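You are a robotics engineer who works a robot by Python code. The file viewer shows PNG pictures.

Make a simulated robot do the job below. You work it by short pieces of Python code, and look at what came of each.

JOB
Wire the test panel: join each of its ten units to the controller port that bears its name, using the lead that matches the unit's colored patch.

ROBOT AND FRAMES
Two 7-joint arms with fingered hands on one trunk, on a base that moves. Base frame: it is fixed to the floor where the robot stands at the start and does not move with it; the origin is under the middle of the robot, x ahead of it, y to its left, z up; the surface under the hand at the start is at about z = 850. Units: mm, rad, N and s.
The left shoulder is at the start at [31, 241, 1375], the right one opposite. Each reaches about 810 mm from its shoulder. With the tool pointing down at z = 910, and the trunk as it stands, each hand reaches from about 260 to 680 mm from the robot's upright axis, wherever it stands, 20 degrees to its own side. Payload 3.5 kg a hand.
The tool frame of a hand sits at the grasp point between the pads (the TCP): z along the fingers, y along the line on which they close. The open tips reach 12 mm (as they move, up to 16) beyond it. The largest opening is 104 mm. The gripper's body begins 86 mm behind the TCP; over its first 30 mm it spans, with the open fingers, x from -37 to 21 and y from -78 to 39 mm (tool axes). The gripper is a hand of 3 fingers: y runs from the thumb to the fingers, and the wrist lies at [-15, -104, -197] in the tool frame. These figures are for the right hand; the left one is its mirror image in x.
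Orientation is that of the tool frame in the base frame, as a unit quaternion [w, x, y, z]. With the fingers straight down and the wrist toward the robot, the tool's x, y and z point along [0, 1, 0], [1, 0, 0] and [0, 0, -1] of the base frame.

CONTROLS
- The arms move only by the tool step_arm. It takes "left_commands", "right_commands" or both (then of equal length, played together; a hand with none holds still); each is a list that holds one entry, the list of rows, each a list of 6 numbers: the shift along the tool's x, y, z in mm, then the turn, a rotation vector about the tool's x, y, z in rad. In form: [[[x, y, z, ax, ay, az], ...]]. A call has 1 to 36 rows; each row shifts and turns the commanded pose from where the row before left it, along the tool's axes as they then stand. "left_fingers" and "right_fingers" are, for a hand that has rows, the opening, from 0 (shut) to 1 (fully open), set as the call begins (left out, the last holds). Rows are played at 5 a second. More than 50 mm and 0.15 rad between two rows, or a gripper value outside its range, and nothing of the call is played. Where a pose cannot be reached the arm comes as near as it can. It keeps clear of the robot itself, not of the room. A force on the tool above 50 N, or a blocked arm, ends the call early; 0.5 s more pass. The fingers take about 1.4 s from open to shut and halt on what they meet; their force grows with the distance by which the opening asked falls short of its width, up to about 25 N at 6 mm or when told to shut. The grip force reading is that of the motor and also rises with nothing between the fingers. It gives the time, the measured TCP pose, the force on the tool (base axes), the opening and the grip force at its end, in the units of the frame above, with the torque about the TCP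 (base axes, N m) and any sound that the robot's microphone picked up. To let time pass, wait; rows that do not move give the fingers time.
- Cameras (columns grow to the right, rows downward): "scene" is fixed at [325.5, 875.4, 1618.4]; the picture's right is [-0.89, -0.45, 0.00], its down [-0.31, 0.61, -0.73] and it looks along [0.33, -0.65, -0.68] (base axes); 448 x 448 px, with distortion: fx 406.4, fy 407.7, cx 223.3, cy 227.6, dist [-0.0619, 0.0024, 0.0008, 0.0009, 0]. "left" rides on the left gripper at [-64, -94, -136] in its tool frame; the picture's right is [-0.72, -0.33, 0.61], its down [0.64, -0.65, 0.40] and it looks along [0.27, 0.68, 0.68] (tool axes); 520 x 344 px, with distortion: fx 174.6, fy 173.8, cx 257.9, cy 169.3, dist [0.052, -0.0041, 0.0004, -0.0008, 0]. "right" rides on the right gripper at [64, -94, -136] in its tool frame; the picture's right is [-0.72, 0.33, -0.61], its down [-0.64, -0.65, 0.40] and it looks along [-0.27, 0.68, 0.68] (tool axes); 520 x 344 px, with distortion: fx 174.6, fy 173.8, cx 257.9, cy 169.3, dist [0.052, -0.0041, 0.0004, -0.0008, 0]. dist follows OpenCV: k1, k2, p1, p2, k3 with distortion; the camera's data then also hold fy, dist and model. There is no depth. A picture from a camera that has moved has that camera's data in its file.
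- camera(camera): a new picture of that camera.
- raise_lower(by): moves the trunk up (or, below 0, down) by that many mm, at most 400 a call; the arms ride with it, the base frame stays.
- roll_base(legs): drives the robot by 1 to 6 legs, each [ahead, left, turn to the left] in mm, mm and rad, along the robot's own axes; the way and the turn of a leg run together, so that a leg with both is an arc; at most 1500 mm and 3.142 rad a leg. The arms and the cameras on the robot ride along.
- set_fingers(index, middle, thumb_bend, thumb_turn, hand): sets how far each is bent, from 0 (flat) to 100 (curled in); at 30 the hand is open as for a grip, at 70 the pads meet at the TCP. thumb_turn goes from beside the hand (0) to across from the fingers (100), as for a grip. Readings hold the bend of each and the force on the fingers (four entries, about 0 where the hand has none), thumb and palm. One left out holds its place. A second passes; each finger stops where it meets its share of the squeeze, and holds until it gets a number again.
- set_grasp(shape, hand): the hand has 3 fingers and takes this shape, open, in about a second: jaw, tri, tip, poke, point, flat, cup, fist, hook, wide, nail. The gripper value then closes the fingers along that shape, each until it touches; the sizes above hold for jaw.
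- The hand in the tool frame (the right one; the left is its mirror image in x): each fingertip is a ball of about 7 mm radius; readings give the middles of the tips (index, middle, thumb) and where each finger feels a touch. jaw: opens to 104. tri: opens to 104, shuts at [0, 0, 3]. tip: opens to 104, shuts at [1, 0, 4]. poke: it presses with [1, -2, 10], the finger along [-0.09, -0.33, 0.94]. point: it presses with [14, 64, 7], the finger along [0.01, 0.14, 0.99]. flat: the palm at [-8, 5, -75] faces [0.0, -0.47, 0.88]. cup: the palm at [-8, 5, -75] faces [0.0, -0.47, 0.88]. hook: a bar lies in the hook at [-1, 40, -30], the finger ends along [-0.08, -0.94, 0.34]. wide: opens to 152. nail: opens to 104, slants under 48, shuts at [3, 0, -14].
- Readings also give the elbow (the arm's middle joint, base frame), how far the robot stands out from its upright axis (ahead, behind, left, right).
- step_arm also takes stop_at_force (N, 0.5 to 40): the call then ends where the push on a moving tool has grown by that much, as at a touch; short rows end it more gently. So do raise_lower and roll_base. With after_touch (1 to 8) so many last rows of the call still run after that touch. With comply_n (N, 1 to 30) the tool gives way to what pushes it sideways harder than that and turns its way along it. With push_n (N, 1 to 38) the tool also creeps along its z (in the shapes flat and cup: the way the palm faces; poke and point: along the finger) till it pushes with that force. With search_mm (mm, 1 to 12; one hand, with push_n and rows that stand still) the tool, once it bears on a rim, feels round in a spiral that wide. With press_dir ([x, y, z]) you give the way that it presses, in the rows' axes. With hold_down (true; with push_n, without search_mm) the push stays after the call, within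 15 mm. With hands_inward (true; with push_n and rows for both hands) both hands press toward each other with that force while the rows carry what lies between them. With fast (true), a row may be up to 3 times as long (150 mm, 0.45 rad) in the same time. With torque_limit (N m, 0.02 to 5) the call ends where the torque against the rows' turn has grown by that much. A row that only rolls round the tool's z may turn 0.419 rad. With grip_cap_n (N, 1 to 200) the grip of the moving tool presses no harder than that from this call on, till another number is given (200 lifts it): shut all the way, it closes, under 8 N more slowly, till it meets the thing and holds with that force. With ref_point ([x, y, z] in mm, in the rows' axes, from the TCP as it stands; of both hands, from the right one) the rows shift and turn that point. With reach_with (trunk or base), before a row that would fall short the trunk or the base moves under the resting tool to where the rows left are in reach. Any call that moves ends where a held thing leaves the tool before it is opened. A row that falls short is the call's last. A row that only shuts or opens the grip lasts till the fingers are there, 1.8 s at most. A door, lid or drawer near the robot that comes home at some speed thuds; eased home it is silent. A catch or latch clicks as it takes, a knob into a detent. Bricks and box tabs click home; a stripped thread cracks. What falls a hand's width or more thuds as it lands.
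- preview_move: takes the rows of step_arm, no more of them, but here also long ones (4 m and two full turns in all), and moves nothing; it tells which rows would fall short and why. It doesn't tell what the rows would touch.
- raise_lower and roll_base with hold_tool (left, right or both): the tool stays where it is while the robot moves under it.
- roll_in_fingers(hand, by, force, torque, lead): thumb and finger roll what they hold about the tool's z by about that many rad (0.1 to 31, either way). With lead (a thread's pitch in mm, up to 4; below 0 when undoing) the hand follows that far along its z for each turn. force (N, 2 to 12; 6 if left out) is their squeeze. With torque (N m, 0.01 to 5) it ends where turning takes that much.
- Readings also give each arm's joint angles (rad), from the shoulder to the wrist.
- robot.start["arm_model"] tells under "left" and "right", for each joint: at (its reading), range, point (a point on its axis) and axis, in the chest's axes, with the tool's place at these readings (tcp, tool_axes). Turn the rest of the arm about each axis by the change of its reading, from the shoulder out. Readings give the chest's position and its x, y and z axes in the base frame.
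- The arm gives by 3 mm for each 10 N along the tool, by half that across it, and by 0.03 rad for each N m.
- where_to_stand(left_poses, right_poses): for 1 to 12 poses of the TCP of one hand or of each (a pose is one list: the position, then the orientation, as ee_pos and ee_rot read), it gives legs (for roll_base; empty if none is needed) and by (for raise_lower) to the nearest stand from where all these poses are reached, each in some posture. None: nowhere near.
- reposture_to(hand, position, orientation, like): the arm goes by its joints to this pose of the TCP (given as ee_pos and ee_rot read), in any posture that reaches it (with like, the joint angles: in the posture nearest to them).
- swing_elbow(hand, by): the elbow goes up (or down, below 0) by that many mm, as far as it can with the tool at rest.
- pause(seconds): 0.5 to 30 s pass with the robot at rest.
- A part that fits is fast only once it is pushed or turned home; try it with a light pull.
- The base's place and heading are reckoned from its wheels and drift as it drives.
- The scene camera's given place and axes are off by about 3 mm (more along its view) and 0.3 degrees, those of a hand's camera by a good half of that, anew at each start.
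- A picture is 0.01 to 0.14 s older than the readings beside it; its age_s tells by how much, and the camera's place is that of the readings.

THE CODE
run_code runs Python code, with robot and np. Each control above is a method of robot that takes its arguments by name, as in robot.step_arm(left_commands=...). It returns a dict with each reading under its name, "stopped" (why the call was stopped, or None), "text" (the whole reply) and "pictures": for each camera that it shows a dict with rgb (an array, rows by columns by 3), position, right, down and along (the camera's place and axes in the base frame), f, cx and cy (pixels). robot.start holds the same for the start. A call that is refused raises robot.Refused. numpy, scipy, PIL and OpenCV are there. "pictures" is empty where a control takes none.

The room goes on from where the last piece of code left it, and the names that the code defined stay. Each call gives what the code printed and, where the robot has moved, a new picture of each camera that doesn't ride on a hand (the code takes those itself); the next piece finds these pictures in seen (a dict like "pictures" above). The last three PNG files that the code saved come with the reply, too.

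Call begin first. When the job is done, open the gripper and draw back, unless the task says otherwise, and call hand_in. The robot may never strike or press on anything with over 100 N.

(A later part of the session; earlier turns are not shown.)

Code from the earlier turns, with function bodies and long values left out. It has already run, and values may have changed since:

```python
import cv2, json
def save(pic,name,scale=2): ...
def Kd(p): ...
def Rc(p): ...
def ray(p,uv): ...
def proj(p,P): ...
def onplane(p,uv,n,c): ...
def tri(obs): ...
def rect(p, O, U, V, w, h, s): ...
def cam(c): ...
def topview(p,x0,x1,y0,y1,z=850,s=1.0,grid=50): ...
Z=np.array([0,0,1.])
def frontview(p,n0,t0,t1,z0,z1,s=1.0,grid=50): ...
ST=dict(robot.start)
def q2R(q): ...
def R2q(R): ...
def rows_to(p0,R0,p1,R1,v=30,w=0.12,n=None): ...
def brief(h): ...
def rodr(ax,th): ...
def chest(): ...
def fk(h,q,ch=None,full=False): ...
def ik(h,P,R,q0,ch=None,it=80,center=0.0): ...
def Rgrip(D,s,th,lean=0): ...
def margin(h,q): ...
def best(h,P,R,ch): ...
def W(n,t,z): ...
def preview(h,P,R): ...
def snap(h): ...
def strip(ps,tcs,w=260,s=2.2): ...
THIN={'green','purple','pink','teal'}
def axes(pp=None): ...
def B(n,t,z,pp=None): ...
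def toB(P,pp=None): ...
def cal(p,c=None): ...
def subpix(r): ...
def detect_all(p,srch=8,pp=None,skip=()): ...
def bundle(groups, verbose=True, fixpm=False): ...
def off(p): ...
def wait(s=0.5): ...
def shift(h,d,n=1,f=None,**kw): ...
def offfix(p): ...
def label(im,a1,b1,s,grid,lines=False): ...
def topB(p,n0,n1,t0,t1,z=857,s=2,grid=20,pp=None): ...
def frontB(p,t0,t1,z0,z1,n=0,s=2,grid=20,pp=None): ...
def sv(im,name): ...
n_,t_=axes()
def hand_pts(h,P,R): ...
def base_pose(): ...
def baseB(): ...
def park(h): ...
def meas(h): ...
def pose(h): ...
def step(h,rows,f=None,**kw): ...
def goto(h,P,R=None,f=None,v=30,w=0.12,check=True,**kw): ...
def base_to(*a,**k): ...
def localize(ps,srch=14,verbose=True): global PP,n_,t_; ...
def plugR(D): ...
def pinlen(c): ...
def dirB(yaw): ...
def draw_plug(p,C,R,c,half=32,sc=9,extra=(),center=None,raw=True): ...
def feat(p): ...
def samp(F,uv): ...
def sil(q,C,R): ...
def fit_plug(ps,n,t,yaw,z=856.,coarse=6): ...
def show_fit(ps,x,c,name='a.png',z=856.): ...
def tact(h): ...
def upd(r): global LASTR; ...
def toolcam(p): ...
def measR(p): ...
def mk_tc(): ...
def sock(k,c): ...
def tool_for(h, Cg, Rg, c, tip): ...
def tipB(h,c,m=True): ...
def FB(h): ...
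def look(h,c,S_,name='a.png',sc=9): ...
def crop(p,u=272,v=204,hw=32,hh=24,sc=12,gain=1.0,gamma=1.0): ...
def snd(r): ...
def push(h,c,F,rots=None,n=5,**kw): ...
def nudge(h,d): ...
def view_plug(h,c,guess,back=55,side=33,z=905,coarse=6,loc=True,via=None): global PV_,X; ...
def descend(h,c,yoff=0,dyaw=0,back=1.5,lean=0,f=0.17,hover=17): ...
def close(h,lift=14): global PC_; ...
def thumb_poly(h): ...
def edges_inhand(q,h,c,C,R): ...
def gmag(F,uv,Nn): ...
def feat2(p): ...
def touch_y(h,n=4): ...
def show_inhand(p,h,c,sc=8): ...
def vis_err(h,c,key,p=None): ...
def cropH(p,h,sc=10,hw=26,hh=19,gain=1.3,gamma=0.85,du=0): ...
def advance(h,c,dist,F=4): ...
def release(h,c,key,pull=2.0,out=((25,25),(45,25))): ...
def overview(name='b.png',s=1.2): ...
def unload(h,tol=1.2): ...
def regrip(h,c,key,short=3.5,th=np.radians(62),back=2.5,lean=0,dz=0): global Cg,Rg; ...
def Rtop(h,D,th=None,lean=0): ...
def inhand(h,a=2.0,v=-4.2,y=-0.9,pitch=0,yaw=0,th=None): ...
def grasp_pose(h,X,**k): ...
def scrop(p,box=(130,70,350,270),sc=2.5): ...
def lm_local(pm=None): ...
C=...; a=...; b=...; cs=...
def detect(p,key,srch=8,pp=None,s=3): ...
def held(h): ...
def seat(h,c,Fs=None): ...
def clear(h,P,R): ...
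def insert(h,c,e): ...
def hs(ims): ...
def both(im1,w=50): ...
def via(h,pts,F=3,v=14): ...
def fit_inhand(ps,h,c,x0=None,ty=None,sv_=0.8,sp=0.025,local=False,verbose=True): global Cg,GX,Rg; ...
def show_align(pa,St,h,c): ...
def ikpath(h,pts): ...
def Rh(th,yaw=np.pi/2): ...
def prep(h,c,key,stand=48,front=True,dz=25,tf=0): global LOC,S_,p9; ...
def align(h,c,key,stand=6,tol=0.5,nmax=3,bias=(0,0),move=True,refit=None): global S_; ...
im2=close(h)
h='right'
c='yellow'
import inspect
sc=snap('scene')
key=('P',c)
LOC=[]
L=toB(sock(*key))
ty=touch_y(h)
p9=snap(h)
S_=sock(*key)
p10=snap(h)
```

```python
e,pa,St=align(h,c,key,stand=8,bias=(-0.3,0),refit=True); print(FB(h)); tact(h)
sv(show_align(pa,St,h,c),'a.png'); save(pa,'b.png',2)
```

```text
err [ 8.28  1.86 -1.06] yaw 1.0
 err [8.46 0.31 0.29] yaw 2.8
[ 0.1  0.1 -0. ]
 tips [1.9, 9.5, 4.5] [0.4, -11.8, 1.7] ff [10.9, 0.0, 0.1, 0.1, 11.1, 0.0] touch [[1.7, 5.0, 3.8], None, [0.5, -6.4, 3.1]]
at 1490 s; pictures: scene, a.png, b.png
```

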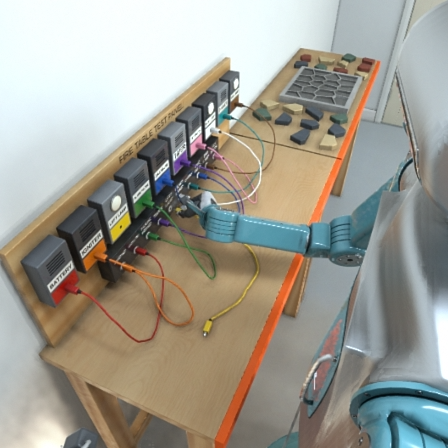

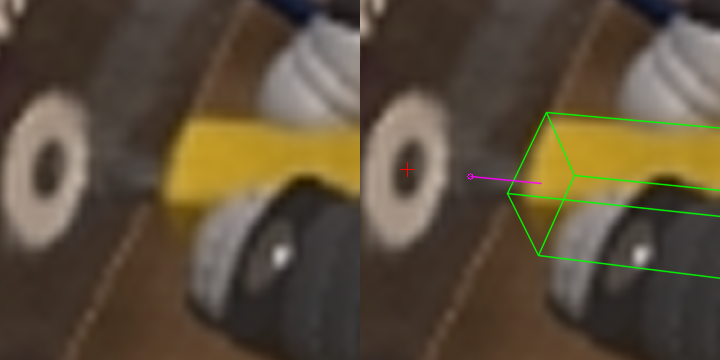

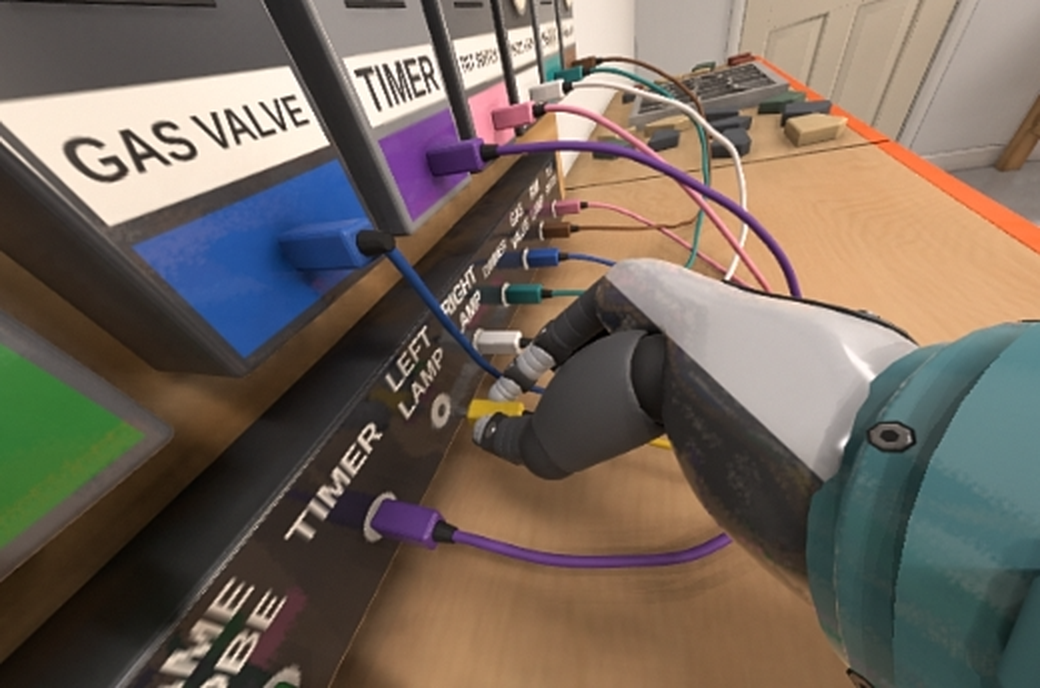

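```python
ok,im=insert(h,c,e); sv(im,'a.png'); save(snap(h),'b.png',2)
```

```text
advance: tip [ 1.3  1.6 -0.1] F [-0.6 -0.1 -0.1] ff 12.1 True []
depth 1.3
push 5 [ 3.2 -0.3  0.1] [-2.8 -1.5 -0.2] 25.3 [] None
snapped False
at 1495 s; pictures: scene, a.png, b.png
```

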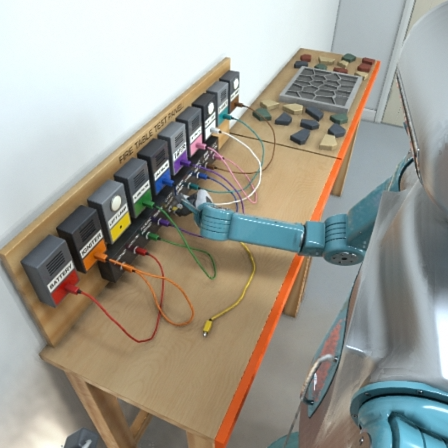

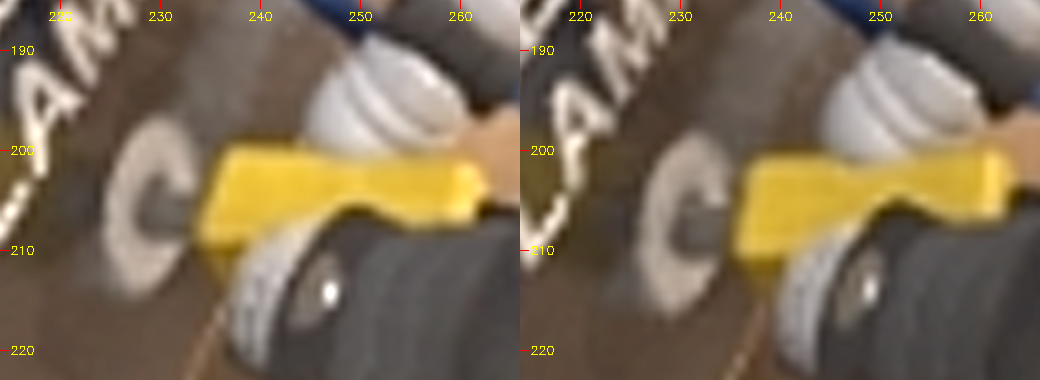

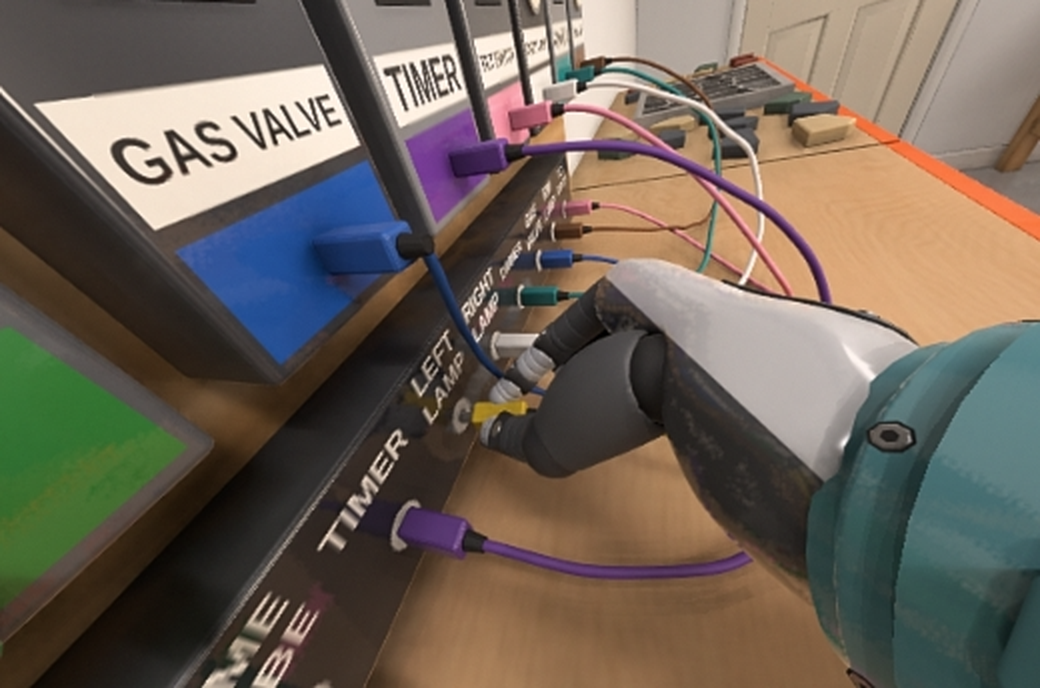

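```python
tact(h)
shift(h,-n_*8,n=4); ty=touch_y(h); p9=snap(h); p10=snap(h); tact(h); print(ty,FB(h))
fit_inhand([p9,p10],h,c,ty=ty); sv(show_inhand(p9,h,c,8),'c.png')
e,pa,St=vis_err(h,c,key,p9); print(e); sv(hs([show_align(pa,St,h,c),cropH(p9,h)]),'a.png')
```

```text
tips [1.0, 8.9, 3.9] [-2.4, -11.7, 2.2] ff [25.3, 0.1, 0.0, 0.1, 23.3, 0.0] touch [[0.4, 5.4, 4.0], None, [-2.7, -6.4, 3.4]]
 tips [0.5, 8.5, 4.2] [-1.3, -12.6, 3.2] ff [12.7, 0.1, 0.0, 0.0, 12.8, 0.0] touch [[-0.4, 4.6, 4.7], None, [-1.7, -8.3, 3.6]]
[-0.7375 -2.0125  3.675 ] [-0.2  0.  -0.5]
inhand a,v,y [-0.5 -5.  -2.3] pitch,yaw deg [-0.5  8.4] pts [26, 25]
[ 4.67932292 -4.17526717  0.50756508]
at 1498 s; pictures: scene, c.png, a.png
```

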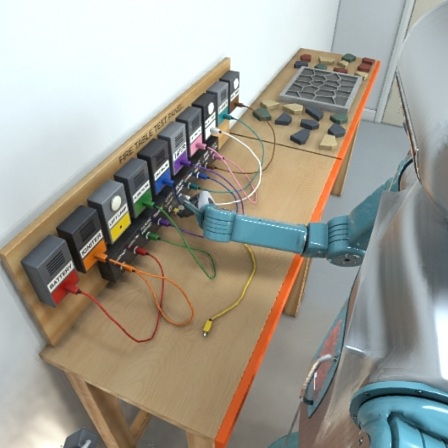

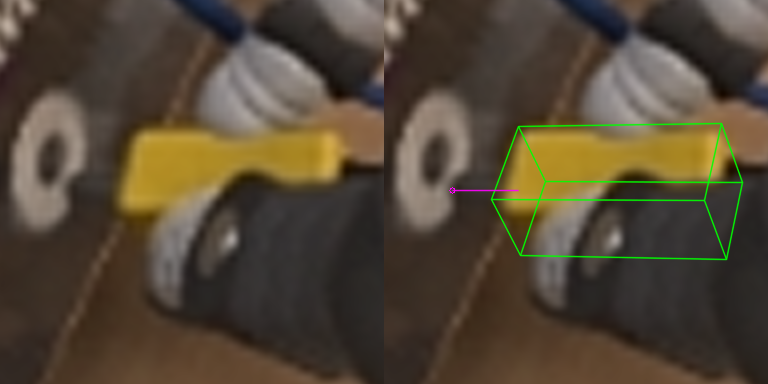

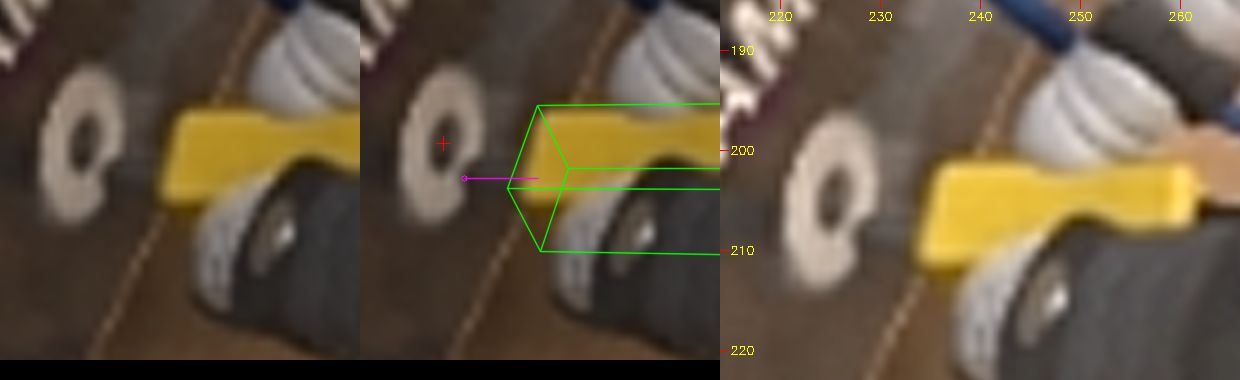

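```python
e,pa,St=align(h,c,key,stand=5,bias=(-0.3,0),refit=True); print(FB(h)); tact(h)
sv(hs([show_align(pa,St,h,c),cropH(pa,h)]),'a.png'); sv(show_inhand(pa,h,c,8),'c.png')
```

```text
err [ 3.83  0.13 -0.87] yaw 7.3
 err [ 3.66  0.34 -0.77] yaw 7.4
 err [3.89 0.11 0.  ] yaw 7.2
[0.1 0.  0. ]
 tips [0.5, 8.5, 4.2] [-1.3, -12.6, 3.2] ff [12.9, 0.1, 0.0, 0.1, 12.7, 0.0] touch [[-0.6, 4.3, 4.3], None, [-1.0, -7.8, 3.2]]
at 1501 s; pictures: scene, a.png, c.png
```

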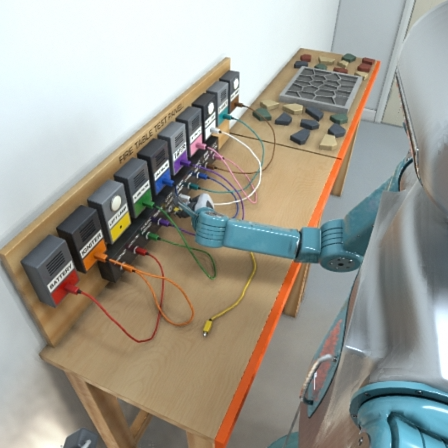

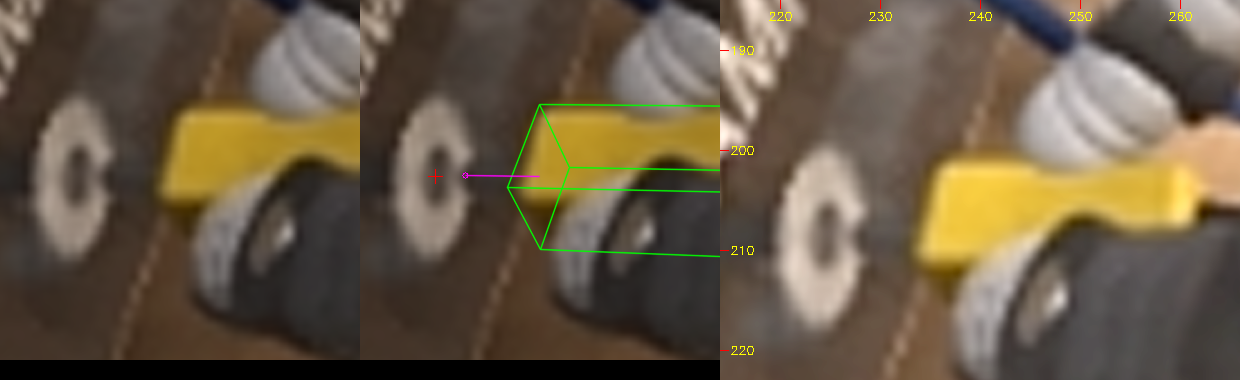

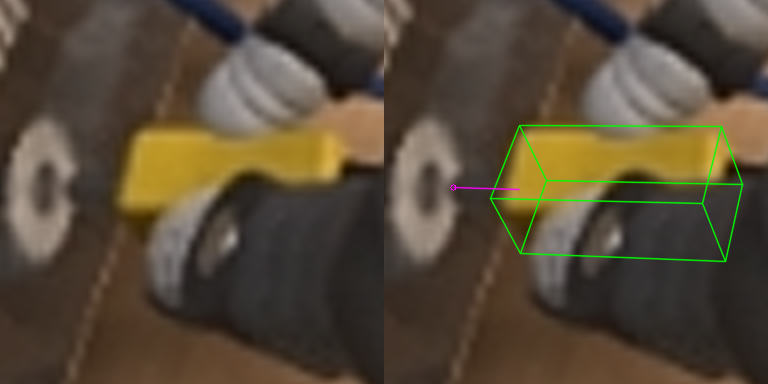

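```python
t0=tipB(h,c,False)[0]
pb=advance(h,c,e[0]+8,F=3); tact(h)
print('depth',0.5*((tipB(h,c)[0]-t0-e[0])+(tipB(h,c)-toB(S_))[0]))
sv(cropH(pb,h),'a.png')
```

```text
advance: tip [ 0.8  0.2 -1.8] F [-0.7 -0.8  0.8] ff 13.0 True []
 tips [1.9, 8.6, 5.6] [-2.5, -12.3, 2.4] ff [13.0, 0.1, 0.0, 0.1, 12.3, 0.0] touch [[0.8, 4.2, 5.5], None, [-1.1, -6.6, 4.1]]
depth 1.2999059664133021
at 1504 s; pictures: scene, a.png
```

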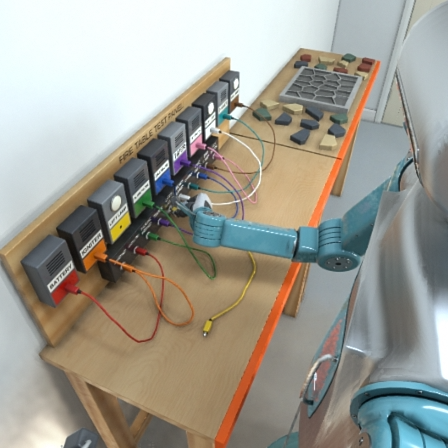

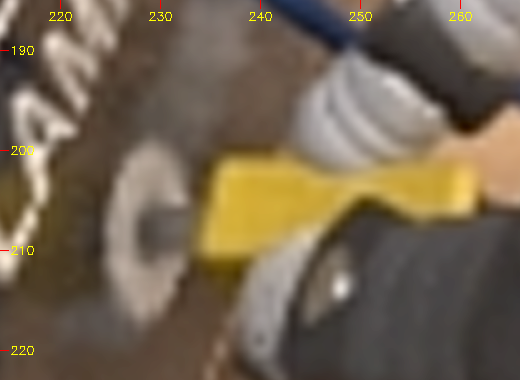

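```python
def avgpic(h,n=8):
    ps=[snap(h) for i in range(n)]; p=dict(ps[0]); p['rgb']=np.mean([q['rgb'].astype(float) for q in ps],0); return p
def zoom(p,u0,u1,v0,v1,sc=24,lo=20,hi=200):
    a=np.clip((p['rgb'][v0:v1,u0:u1].astype(float)-lo)/(hi-lo),0,1)**0.7*255
    return cv2.resize(a.astype(np.uint8),None,fx=sc,fy=sc,interpolation=cv2.INTER_CUBIC)
pav=avgpic(h)
sv(hs([zoom(pa,214,240,194,222),zoom(pav,218,244,194,222)]),'a.png')
q=cal(toolcam(pav)); Pm,Rm=meas(h); Sk=Rm.T@(S_-Pm)
u0=proj(q,Sk[None])[0]
for nm,d in(('n',n_),('t',t_),('z',Z)): print(nm,np.round(proj(q,(Sk+Rm.T@d)[None])[0]-u0,2))
print(u0,detect(pav|{'rgb':pav['rgb'].astype(np.uint8)},key,6))
```

```text
n [-0.86  0.01]
t [-0.3   0.78]
z [-0.33 -0.59]
[227.83276031 207.19696233] (array([228.79548896, 207.93908149]), np.float32(0.8339993), array([-2.10942375e-15,  9.38779940e-01, -6.45089597e-01]))
at 1504 s; pictures: a.png
```

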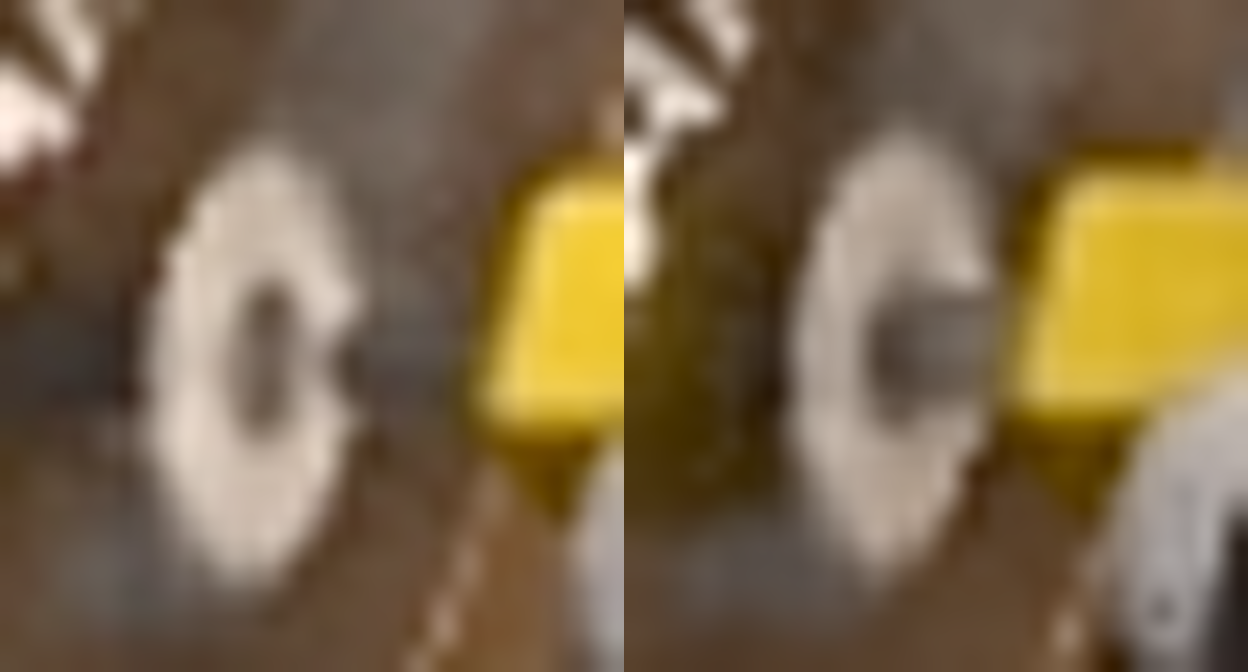

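```python
push(h,c,5,n=8); tact(h); pb=avgpic(h,4)
print('depth',0.5*((tipB(h,c)[0]-t0-e[0])+(tipB(h,c)-toB(S_))[0]))
sv(hs([zoom(pav,218,268,190,222,sc=12),zoom(pb,218,268,190,222,sc=12)]),'a.png')
```

```text
push 5 [ 3.4 -0.2 -1.6] [-3.4 -1.1  0.6] 27.5 [] None
 tips [0.6, 6.8, 4.4] [-3.8, -11.3, 3.1] ff [27.5, 0.1, 0.0, 0.1, 26.1, 0.0] touch [[-0.1, 3.6, 5.3], None, [-3.3, -6.8, 2.4]]
depth 3.9770576649963907
at 1506 s; pictures: scene, a.png
```

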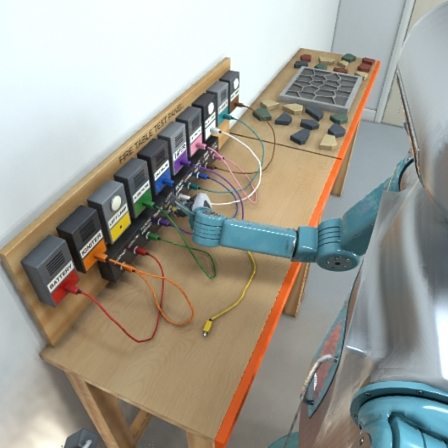

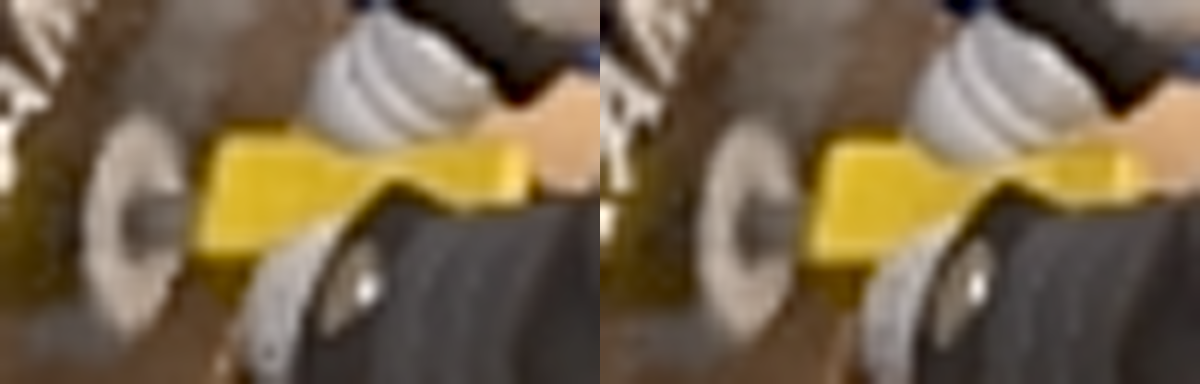

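```python
push(h,c,9,n=6); tact(h); pc=avgpic(h,4)
print('depth',0.5*((tipB(h,c)[0]-t0-e[0])+(tipB(h,c)-toB(S_))[0]))
sv(hs([zoom(pb,218,268,190,222,sc=12),zoom(pc,218,268,190,222,sc=12)]),'a.png')
```

```text
push 9 [ 5.2  0.  -1.6] [-6.4 -2.   1.7] 28.1 [] None
 tips [0.6, 6.8, 4.4] [-4.9, -11.0, 2.9] ff [28.1, 0.0, 0.0, 0.0, 26.4, 0.0] touch [[0.8, 4.1, 4.0], None, [-3.4, -6.9, 3.0]]
depth 5.710739285660729
at 1507 s; pictures: scene, a.png
```

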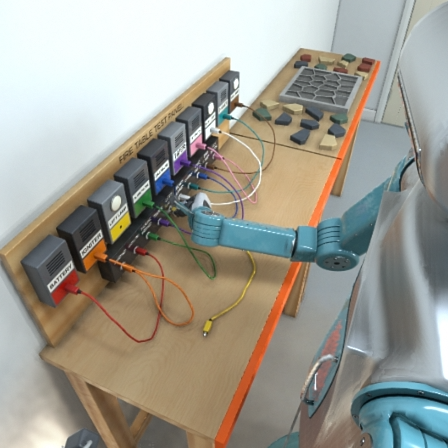

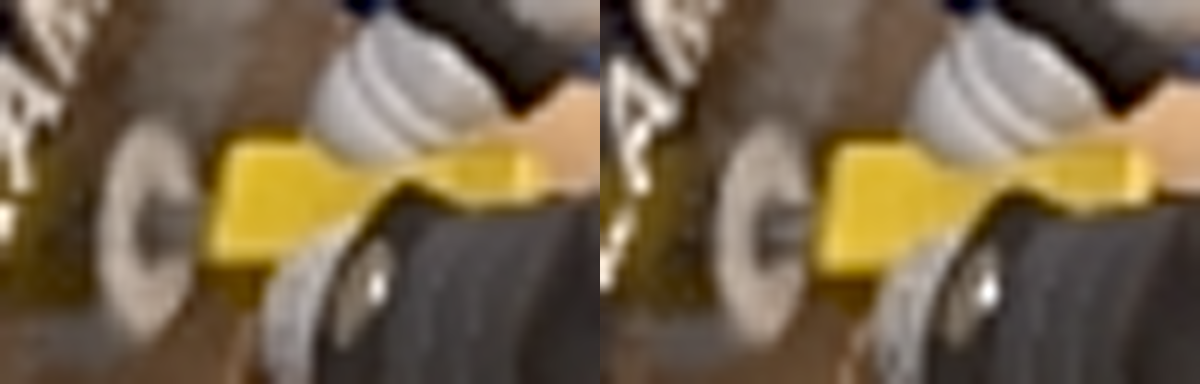

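```python
p=snap(h); d=detect(p,key,6); print(d)
Pm,Rm=meas(h); q=cal(toolcam(p)); Sk=Rm.T@(S_-Pm); v=ray(q,d[0]); St=q['position']+v*((Sk-q['position'])@v)
sc=14; u0,v0=218,188
im=zoom(pc,u0,272,v0,226,sc=sc); im2=im.copy()
def P2(Pt): return tuple(np.round((proj(q,Pt[None])[0]-[u0,v0]+0.5)*sc).astype(int).tolist())
a,b,zz=Rm.T@n_,Rm.T@t_,Rm.T@Z
C=St-a*(14+7.0)
cs={(i,j,k):C+a*14*i+b*6*j+zz*6*k for i in(-1,1) for j in(-1,1) for k in(-1,1)}
for k1 in cs:
    for k2 in cs:
        if sum(x!=y for x,y in zip(k1,k2))==1: cv2.line(im2,P2(cs[k1]),P2(cs[k2]),(0,255,0),1)
cv2.line(im2,P2(St),P2(St-a*45),(255,0,255),1)
sv(np.vstack([im,im2]),'a.png'); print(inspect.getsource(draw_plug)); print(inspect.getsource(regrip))
```

```text
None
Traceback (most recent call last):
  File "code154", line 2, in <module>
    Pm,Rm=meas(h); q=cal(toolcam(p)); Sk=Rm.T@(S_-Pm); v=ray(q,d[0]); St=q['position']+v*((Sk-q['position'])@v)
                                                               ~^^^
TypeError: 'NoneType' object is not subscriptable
at 1507 s; pictures: none, as the robot has not moved
```

```python
Pm,Rm=meas(h); q=cal(toolcam(p)); Sk=Rm.T@(S_-Pm); uvr=np.array([218+(763-600)/12-0.5+0.3,190+232/12-0.5]); print(uvr,proj(q,Sk[None]))
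v=ray(q,uvr); St=q['position']+v*((Sk-q['position'])@v)
sc=14; u0,v0=218,188
im=zoom(pc,u0,272,v0,226,sc=sc); im2=im.copy()
def P2(Pt): return tuple(np.round((proj(q,Pt[None])[0]-[u0,v0]+0.5)*sc).astype(int).tolist())
a,b,zz=Rm.T@n_,Rm.T@t_,Rm.T@Z
C=St-a*(14+7.0)
cs={(i,j,k):C+a*14*i+b*6*j+zz*6*k for i in(-1,1) for j in(-1,1) for k in(-1,1)}
for k1 in cs:
    for k2 in cs:
        if sum(x!=y for x,y in zip(k1,k2))==1: cv2.line(im2,P2(cs[k1]),P2(cs[k2]),(0,255,0),1)
cv2.line(im2,P2(St),P2(St-a*45),(255,0,255),1)
sv(np.vstack([im,im2]),'a.png')
tips=np.array(ST[h+'_fingertips']) if h+'_fingertips' in ST else None
print([k for k in ST if k.startswith(h)])
tch=ST[h+'_touch']
for i in(0,2): print(np.round(toB(Pm+Rm@np.array(tch[i]))-toB(Pm+Rm@St),1))
```

```text
[231.38333333 208.83333333] [[231.65244266 207.43859607]]
['right_ee_pos', 'right_ee_rot', 'right_wrist_force', 'right_torque', 'right_opening', 'right_grip_force', 'right_shape', 'right_bend', 'right_finger forces', 'right_fingertips', 'right_joint angles', 'right_elbow', 'right_mean force', "right joints allow a turn about the tool's z of", 'right_touch']
[-18.8  -6.9   3.5]
[-20.3   4.4   0.7]
at 1507 s; pictures: a.png
```

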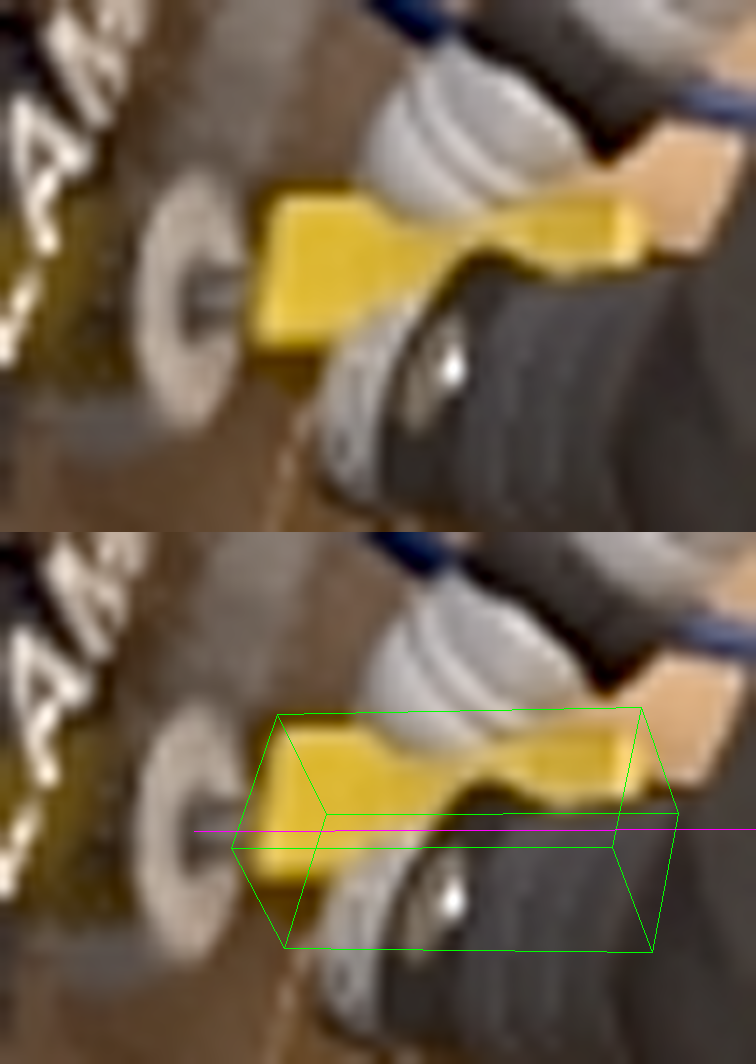

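```python
r=push(h,c,10,[-Z*0.02]*4,n=4); tact(h); pd=avgpic(h,4)
Pm,Rm=meas(h); tch=ST[h+'_touch']
for i in(0,2): print(np.round(toB(Pm+Rm@np.array(tch[i]))-toB(S_),1))
sv(hs([zoom(pc,218,268,190,222,sc=12),zoom(pd,218,268,190,222,sc=12)]),'a.png')
```

```text
push 10 [ 4.3 -0.7 -1.4] [-9.6 -3.2  2.8] 29.3 [] None
 tips [0.6, 6.8, 4.4] [-4.9, -11.0, 2.9] ff [29.3, 0.1, 0.0, 0.0, 25.5, 0.1] touch [[0.0, 4.9, 4.6], None, [-3.9, -6.8, 2.5]]
[-20.   -5.4   2.1]
[-21.1   6.9   0. ]
at 1509 s; pictures: scene, a.png
```

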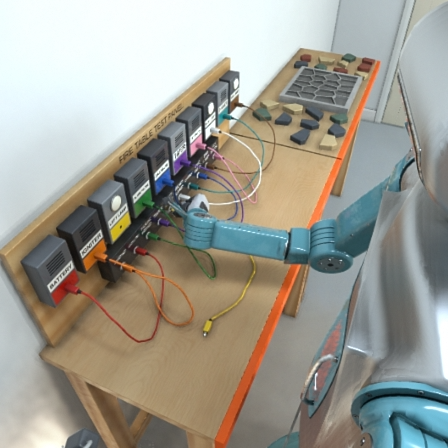

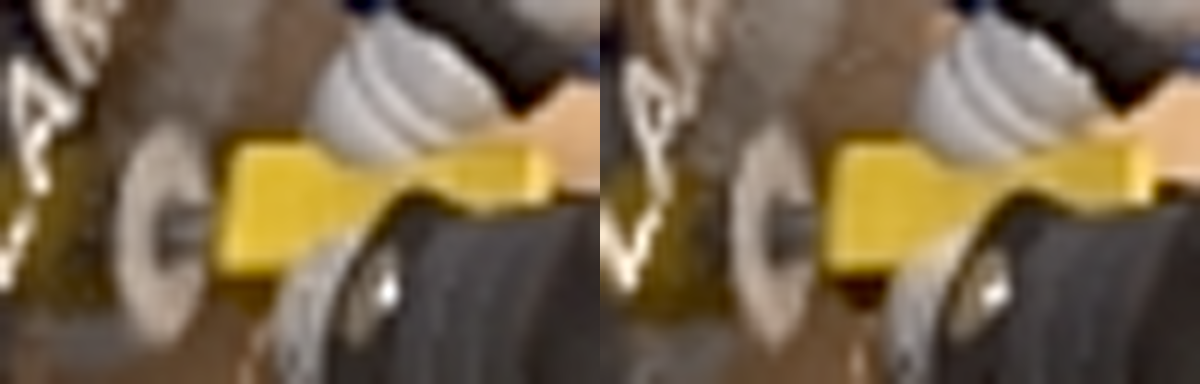

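```python
wait(0.6); print('now',FB(h),np.round(tipB(h,c)-toB(S_),1)); tact(h)
for i in range(3):
    if FB(h)[0]>-2.5: break
    nudge(h,-n_*1.2); wait(0.6); print(FB(h),np.round(tipB(h,c)-toB(S_),1)); tact(h)
pe=avgpic(h,4)
sv(hs([zoom(pd,218,268,190,222,sc=12),zoom(pe,218,268,190,222,sc=12)]),'a.png')
```

```text
now [-8.7 -3.   2.8] [ 4.3 -0.7 -1.5]
 tips [0.6, 6.8, 4.4] [-4.9, -11.0, 2.9] ff [29.2, 0.0, 0.0, 0.0, 25.4, 0.0] touch [[-0.2, 4.5, 4.3], None, [-3.9, -7.0, 2.7]]
[-6.5 -2.3  2.5] [ 4.1 -0.8 -1.5]
 tips [0.6, 6.8, 4.4] [-4.9, -11.0, 2.9] ff [28.9, 0.1, 0.1, 0.0, 25.9, 0.1] touch [[-0.2, 3.7, 5.2], None, [-4.5, -7.2, 3.6]]
[-3.4 -2.8  1.2] [ 3.8 -0.5 -1.1]
 tips [0.6, 6.8, 4.4] [-4.9, -11.0, 2.9] ff [28.8, 0.1, 0.0, 0.1, 25.5, 0.0] touch [[-0.2, 3.8, 4.7], None, [-3.9, -6.5, 3.4]]
[-1.9 -2.6  1.9] [ 4.6 -0.1 -1.7]
 tips [0.6, 6.8, 4.4] [-4.9, -11.0, 2.9] ff [29.0, 0.0, 0.1, 0.1, 25.7, 0.1] touch [[-0.1, 4.0, 5.1], None, [-3.4, -7.2, 2.9]]
at 1514 s; pictures: scene, a.png
```

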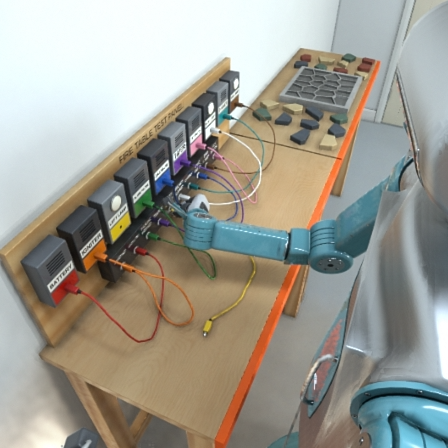

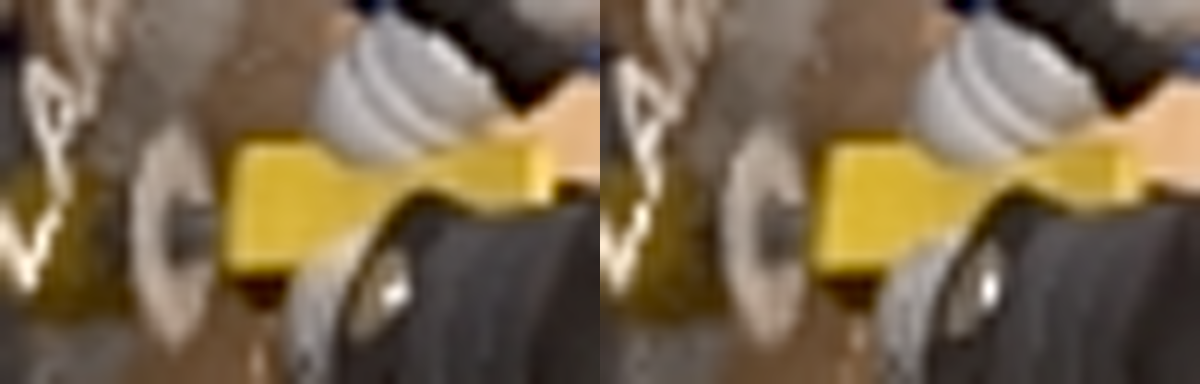

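```python
for i in range(6):
    F=FB(h)
    if np.hypot(F[1],F[2])<0.6: break
    nudge(h,t_*np.clip(F[1]*0.3,-.8,.8)+Z*np.clip(F[2]*0.3,-.8,.8)+n_*np.clip((F[0]+1.5)*0.3,-.4,.4)); wait(0.6); print(FB(h),np.round(tipB(h,c)-toB(S_),1)); tact(h)
pf=avgpic(h,4)
sv(hs([zoom(pe,218,268,190,222,sc=12),zoom(pf,218,268,190,222,sc=12)]),'a.png')
```

```text
[-2.1 -1.8  1.3] [ 4.6 -0.3 -1.5]
 tips [0.6, 6.8, 4.4] [-4.9, -11.0, 2.9] ff [28.2, 0.1, 0.1, 0.0, 26.1, 0.0] touch [[0.5, 3.9, 5.0], None, [-3.4, -6.2, 3.0]]
[-1.8 -2.   0.9] [ 4.6 -0.3 -1.5]
 tips [0.6, 6.8, 4.4] [-4.9, -11.0, 2.9] ff [28.2, 0.0, 0.0, 0.0, 26.1, 0.1] touch [[-0.8, 4.3, 4.6], None, [-2.5, -6.6, 3.8]]
[-1.9 -1.7  1.1] [ 4.6 -0.3 -1.5]
 tips [0.6, 6.8, 4.4] [-4.9, -11.0, 2.9] ff [28.2, 0.0, 0.1, 0.0, 26.1, 0.0] touch [[-0.2, 4.3, 5.1], None, [-3.6, -7.3, 3.2]]
[-0.2  0.3  0.4] [ 3.8 -2.1 -0.6]
 tips [0.6, 6.8, 4.4] [-4.0, -11.9, 3.4] ff [14.8, 0.1, 0.0, 0.0, 15.0, 0.0] touch [[0.3, 3.5, 5.0], None, [-2.9, -8.3, 4.0]]
at 1520 s; pictures: scene, a.png
```

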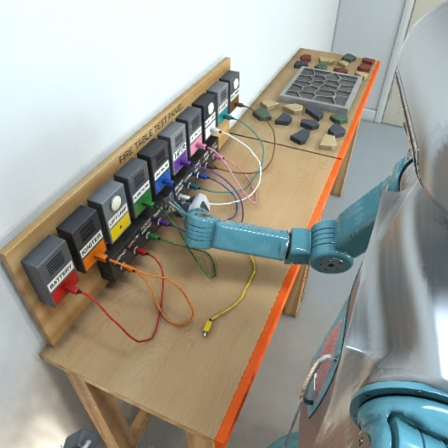

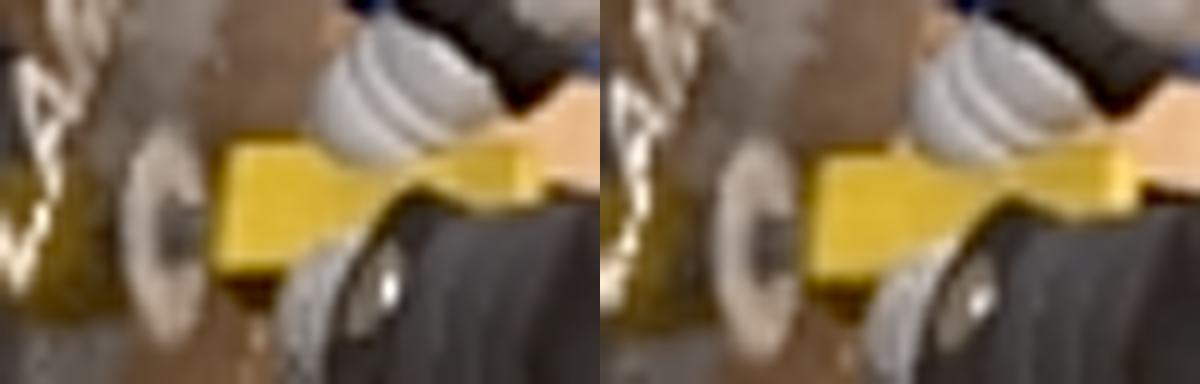

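```python
ims=[zoom(pf,218,268,190,222,sc=8)]
for i in range(6):
    F=FB(h)
    r=nudge(h,n_*1.0+t_*np.clip(F[1]*0.25,-.5,.5)+Z*np.clip(F[2]*0.25,-.5,.5)); wait(0.5); print(FB(h),np.round(tipB(h,c)-toB(S_),1),snd(r)); tact(h)
    if i%2==1: ims.append(zoom(avgpic(h,3),218,268,190,222,sc=8))
    if FB(h)[0]<-7: break
sv(hs(ims),'a.png')
```

```text
[-2.2 -0.5 -0.3] [ 4.  -1.8 -0.5] []
 tips [1.4, 8.0, 5.0] [-4.6, -11.0, 3.3] ff [13.7, 0.0, 0.0, 0.0, 13.2, 0.1] touch [[0.8, 4.8, 4.8], None, [-2.7, -6.8, 3.3]]
[-3.6 -1.7  2. ] [ 5.5 -2.7  0.9] []
 tips [1.4, 5.8, 5.1] [-6.8, -11.1, 4.1] ff [28.9, 0.0, 0.0, 0.0, 26.3, 0.0] touch [[-0.2, 3.4, 5.4], None, [-4.9, -7.0, 2.7]]
[-6.  -2.3  2.4] [ 5.8 -3.2  0.8] []
 tips [1.4, 5.8, 5.1] [-6.8, -11.1, 4.1] ff [28.5, 0.0, 0.0, 0.0, 26.1, 0.1] touch [[0.1, 4.0, 5.3], None, [-5.1, -7.1, 2.7]]
[-7.7 -1.7  1.9] [ 5.9 -2.8  0.6] []
 tips [1.4, 5.8, 5.1] [-8.1, -10.5, 3.0] ff [27.6, 0.0, 0.0, 0.1, 26.1, 0.0] touch [[0.8, 2.8, 4.9], None, [-6.4, -6.8, 2.8]]
at 1526 s; pictures: scene, a.png
```

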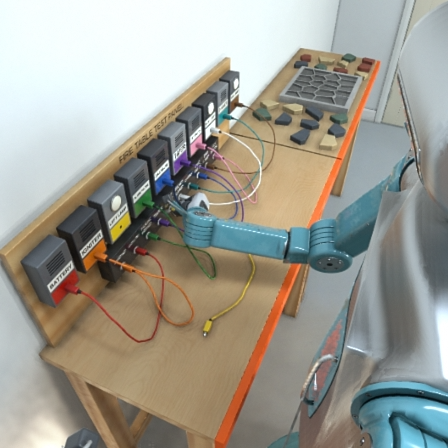

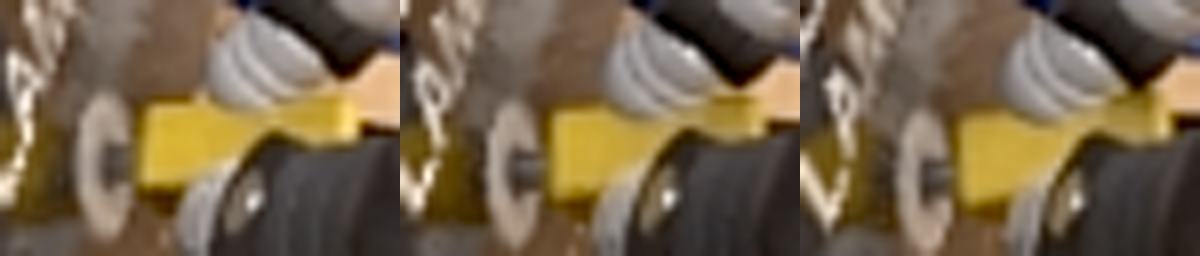

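```python
for i in range(3):
    r=nudge(h,-n_*1.2+t_*0.3-Z*0.3); print(FB(h),np.round(tipB(h,c)-toB(S_),1),snd(r)); tact(h)
pg=avgpic(h,3)
shift(h,-n_*10,n=8); wait(); print(FB(h),np.round(tipB(h,c)-toB(S_),1),held(h)); tact(h)
ph=avgpic(h,8)
sv(np.vstack([zoom(pg,208,272,186,226,sc=12),zoom(ph,208,272,186,226,sc=12)]),'a.png')
print(THIN)
```

```text
[-6.5 -2.1  2.4] [ 5.8 -2.8  0.6] []
 tips [1.4, 5.8, 5.1] [-8.1, -10.5, 3.0] ff [28.0, 0.0, 0.0, 0.1, 25.9, 0.0] touch [[-0.2, 3.2, 4.9], None, [-6.8, -7.2, 2.9]]
[-3.3 -1.7  2. ] [ 5.5 -2.9  0.5] []
 tips [1.4, 5.8, 5.1] [-8.5, -10.8, 2.9] ff [27.6, 0.0, 0.1, 0.0, 26.1, 0.0] touch [[0.4, 3.5, 5.3], None, [-6.2, -5.9, 2.7]]
[-1.3 -0.6  2.9] [ 5.6 -4.4  1.5] []
 tips [1.4, 5.8, 5.1] [-8.5, -10.8, 2.9] ff [28.1, 0.0, 0.0, 0.0, 26.5, 0.0] touch [[0.4, 3.1, 4.2], None, [-6.0, -6.3, 2.4]]
[-0.1  0.2 -0.1] [-3.  -4.  -0.9] False
 tips [6.0, -17.8, -5.9] [-7.8, 9.5, -4.5] ff [0.0, 0.0, 0.0, 0.1, 0.0, 0.0] touch None
{'pink', 'purple', 'green', 'teal'}
at 1533 s; pictures: scene, a.png
```

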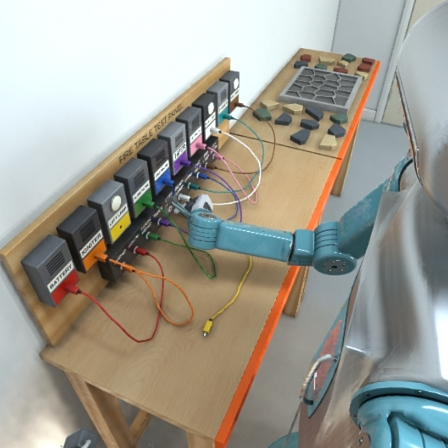

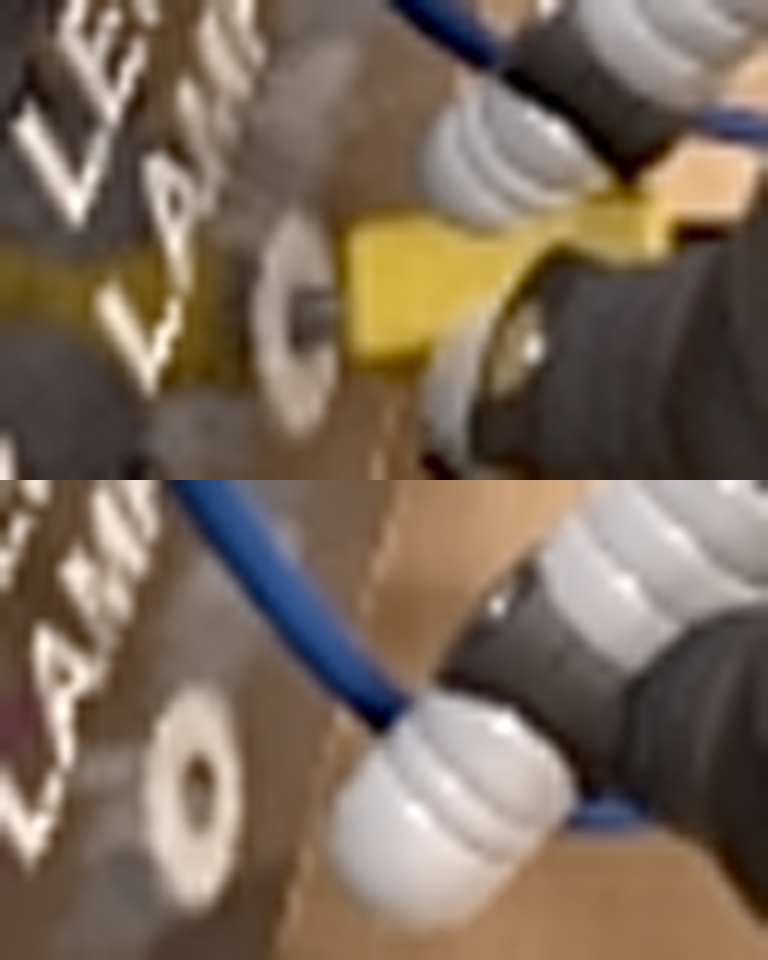

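```python
print(LASTR['text'][-900:])
p=snap(h); save(p,'a.png',2); sv(scrop(snap('scene'),(120,150,280,350),5),'b.png')
```

```text
-17.9, 3.2]]
left_joint angles: [0.236, 1.145, 0.272, 2.309, 1.031, -1.712, 0.705]
left_elbow: [224.4, 1025.9, 1163.8]
right_ee_pos: [799.6, 218.6, 915.5]
right_ee_rot: [0.031, 0.883, -0.057, 0.464]
right_wrist_force: [0.5, 0.4, 0.0]
right_mean force: [0.02, -0.08, 0.1]
right_torque: [0.02, -0.03, 0.0]
right_opening: 0.0
right_grip_force: 25.0
right_shape: tip
right_bend: [77.0, 100.0, 75.0, 100.0]
right_finger forces: [0.0, 0.0, 0.0, 0.1, 0.0, 0.0]
right_fingertips: [[6.0, -17.8, -5.9], [-7.9, -1.1, -60.2], [-7.8, 9.5, -4.5]]
right_joint angles: [0.422, 0.145, -0.328, 1.438, -0.812, -1.381, 2.475]
right_elbow: [385.0, 241.0, 999.6]
trunk travel left (down, up): [-370.0, 384.0]
robot x, y, heading: [182.4, 499.4, 0.104]
stands out: [600.0, 240.0, 594.0, 366.0]
chest position: [210.2, 501.5, 1275.5]
chest axes: [[0.9922, 0.0971, -0.0785], [-0.0974, 0.9952, 0.0], [0.0781, 0.0076, 0.9969]]
at 1535 s; pictures: a.png, b.png
```

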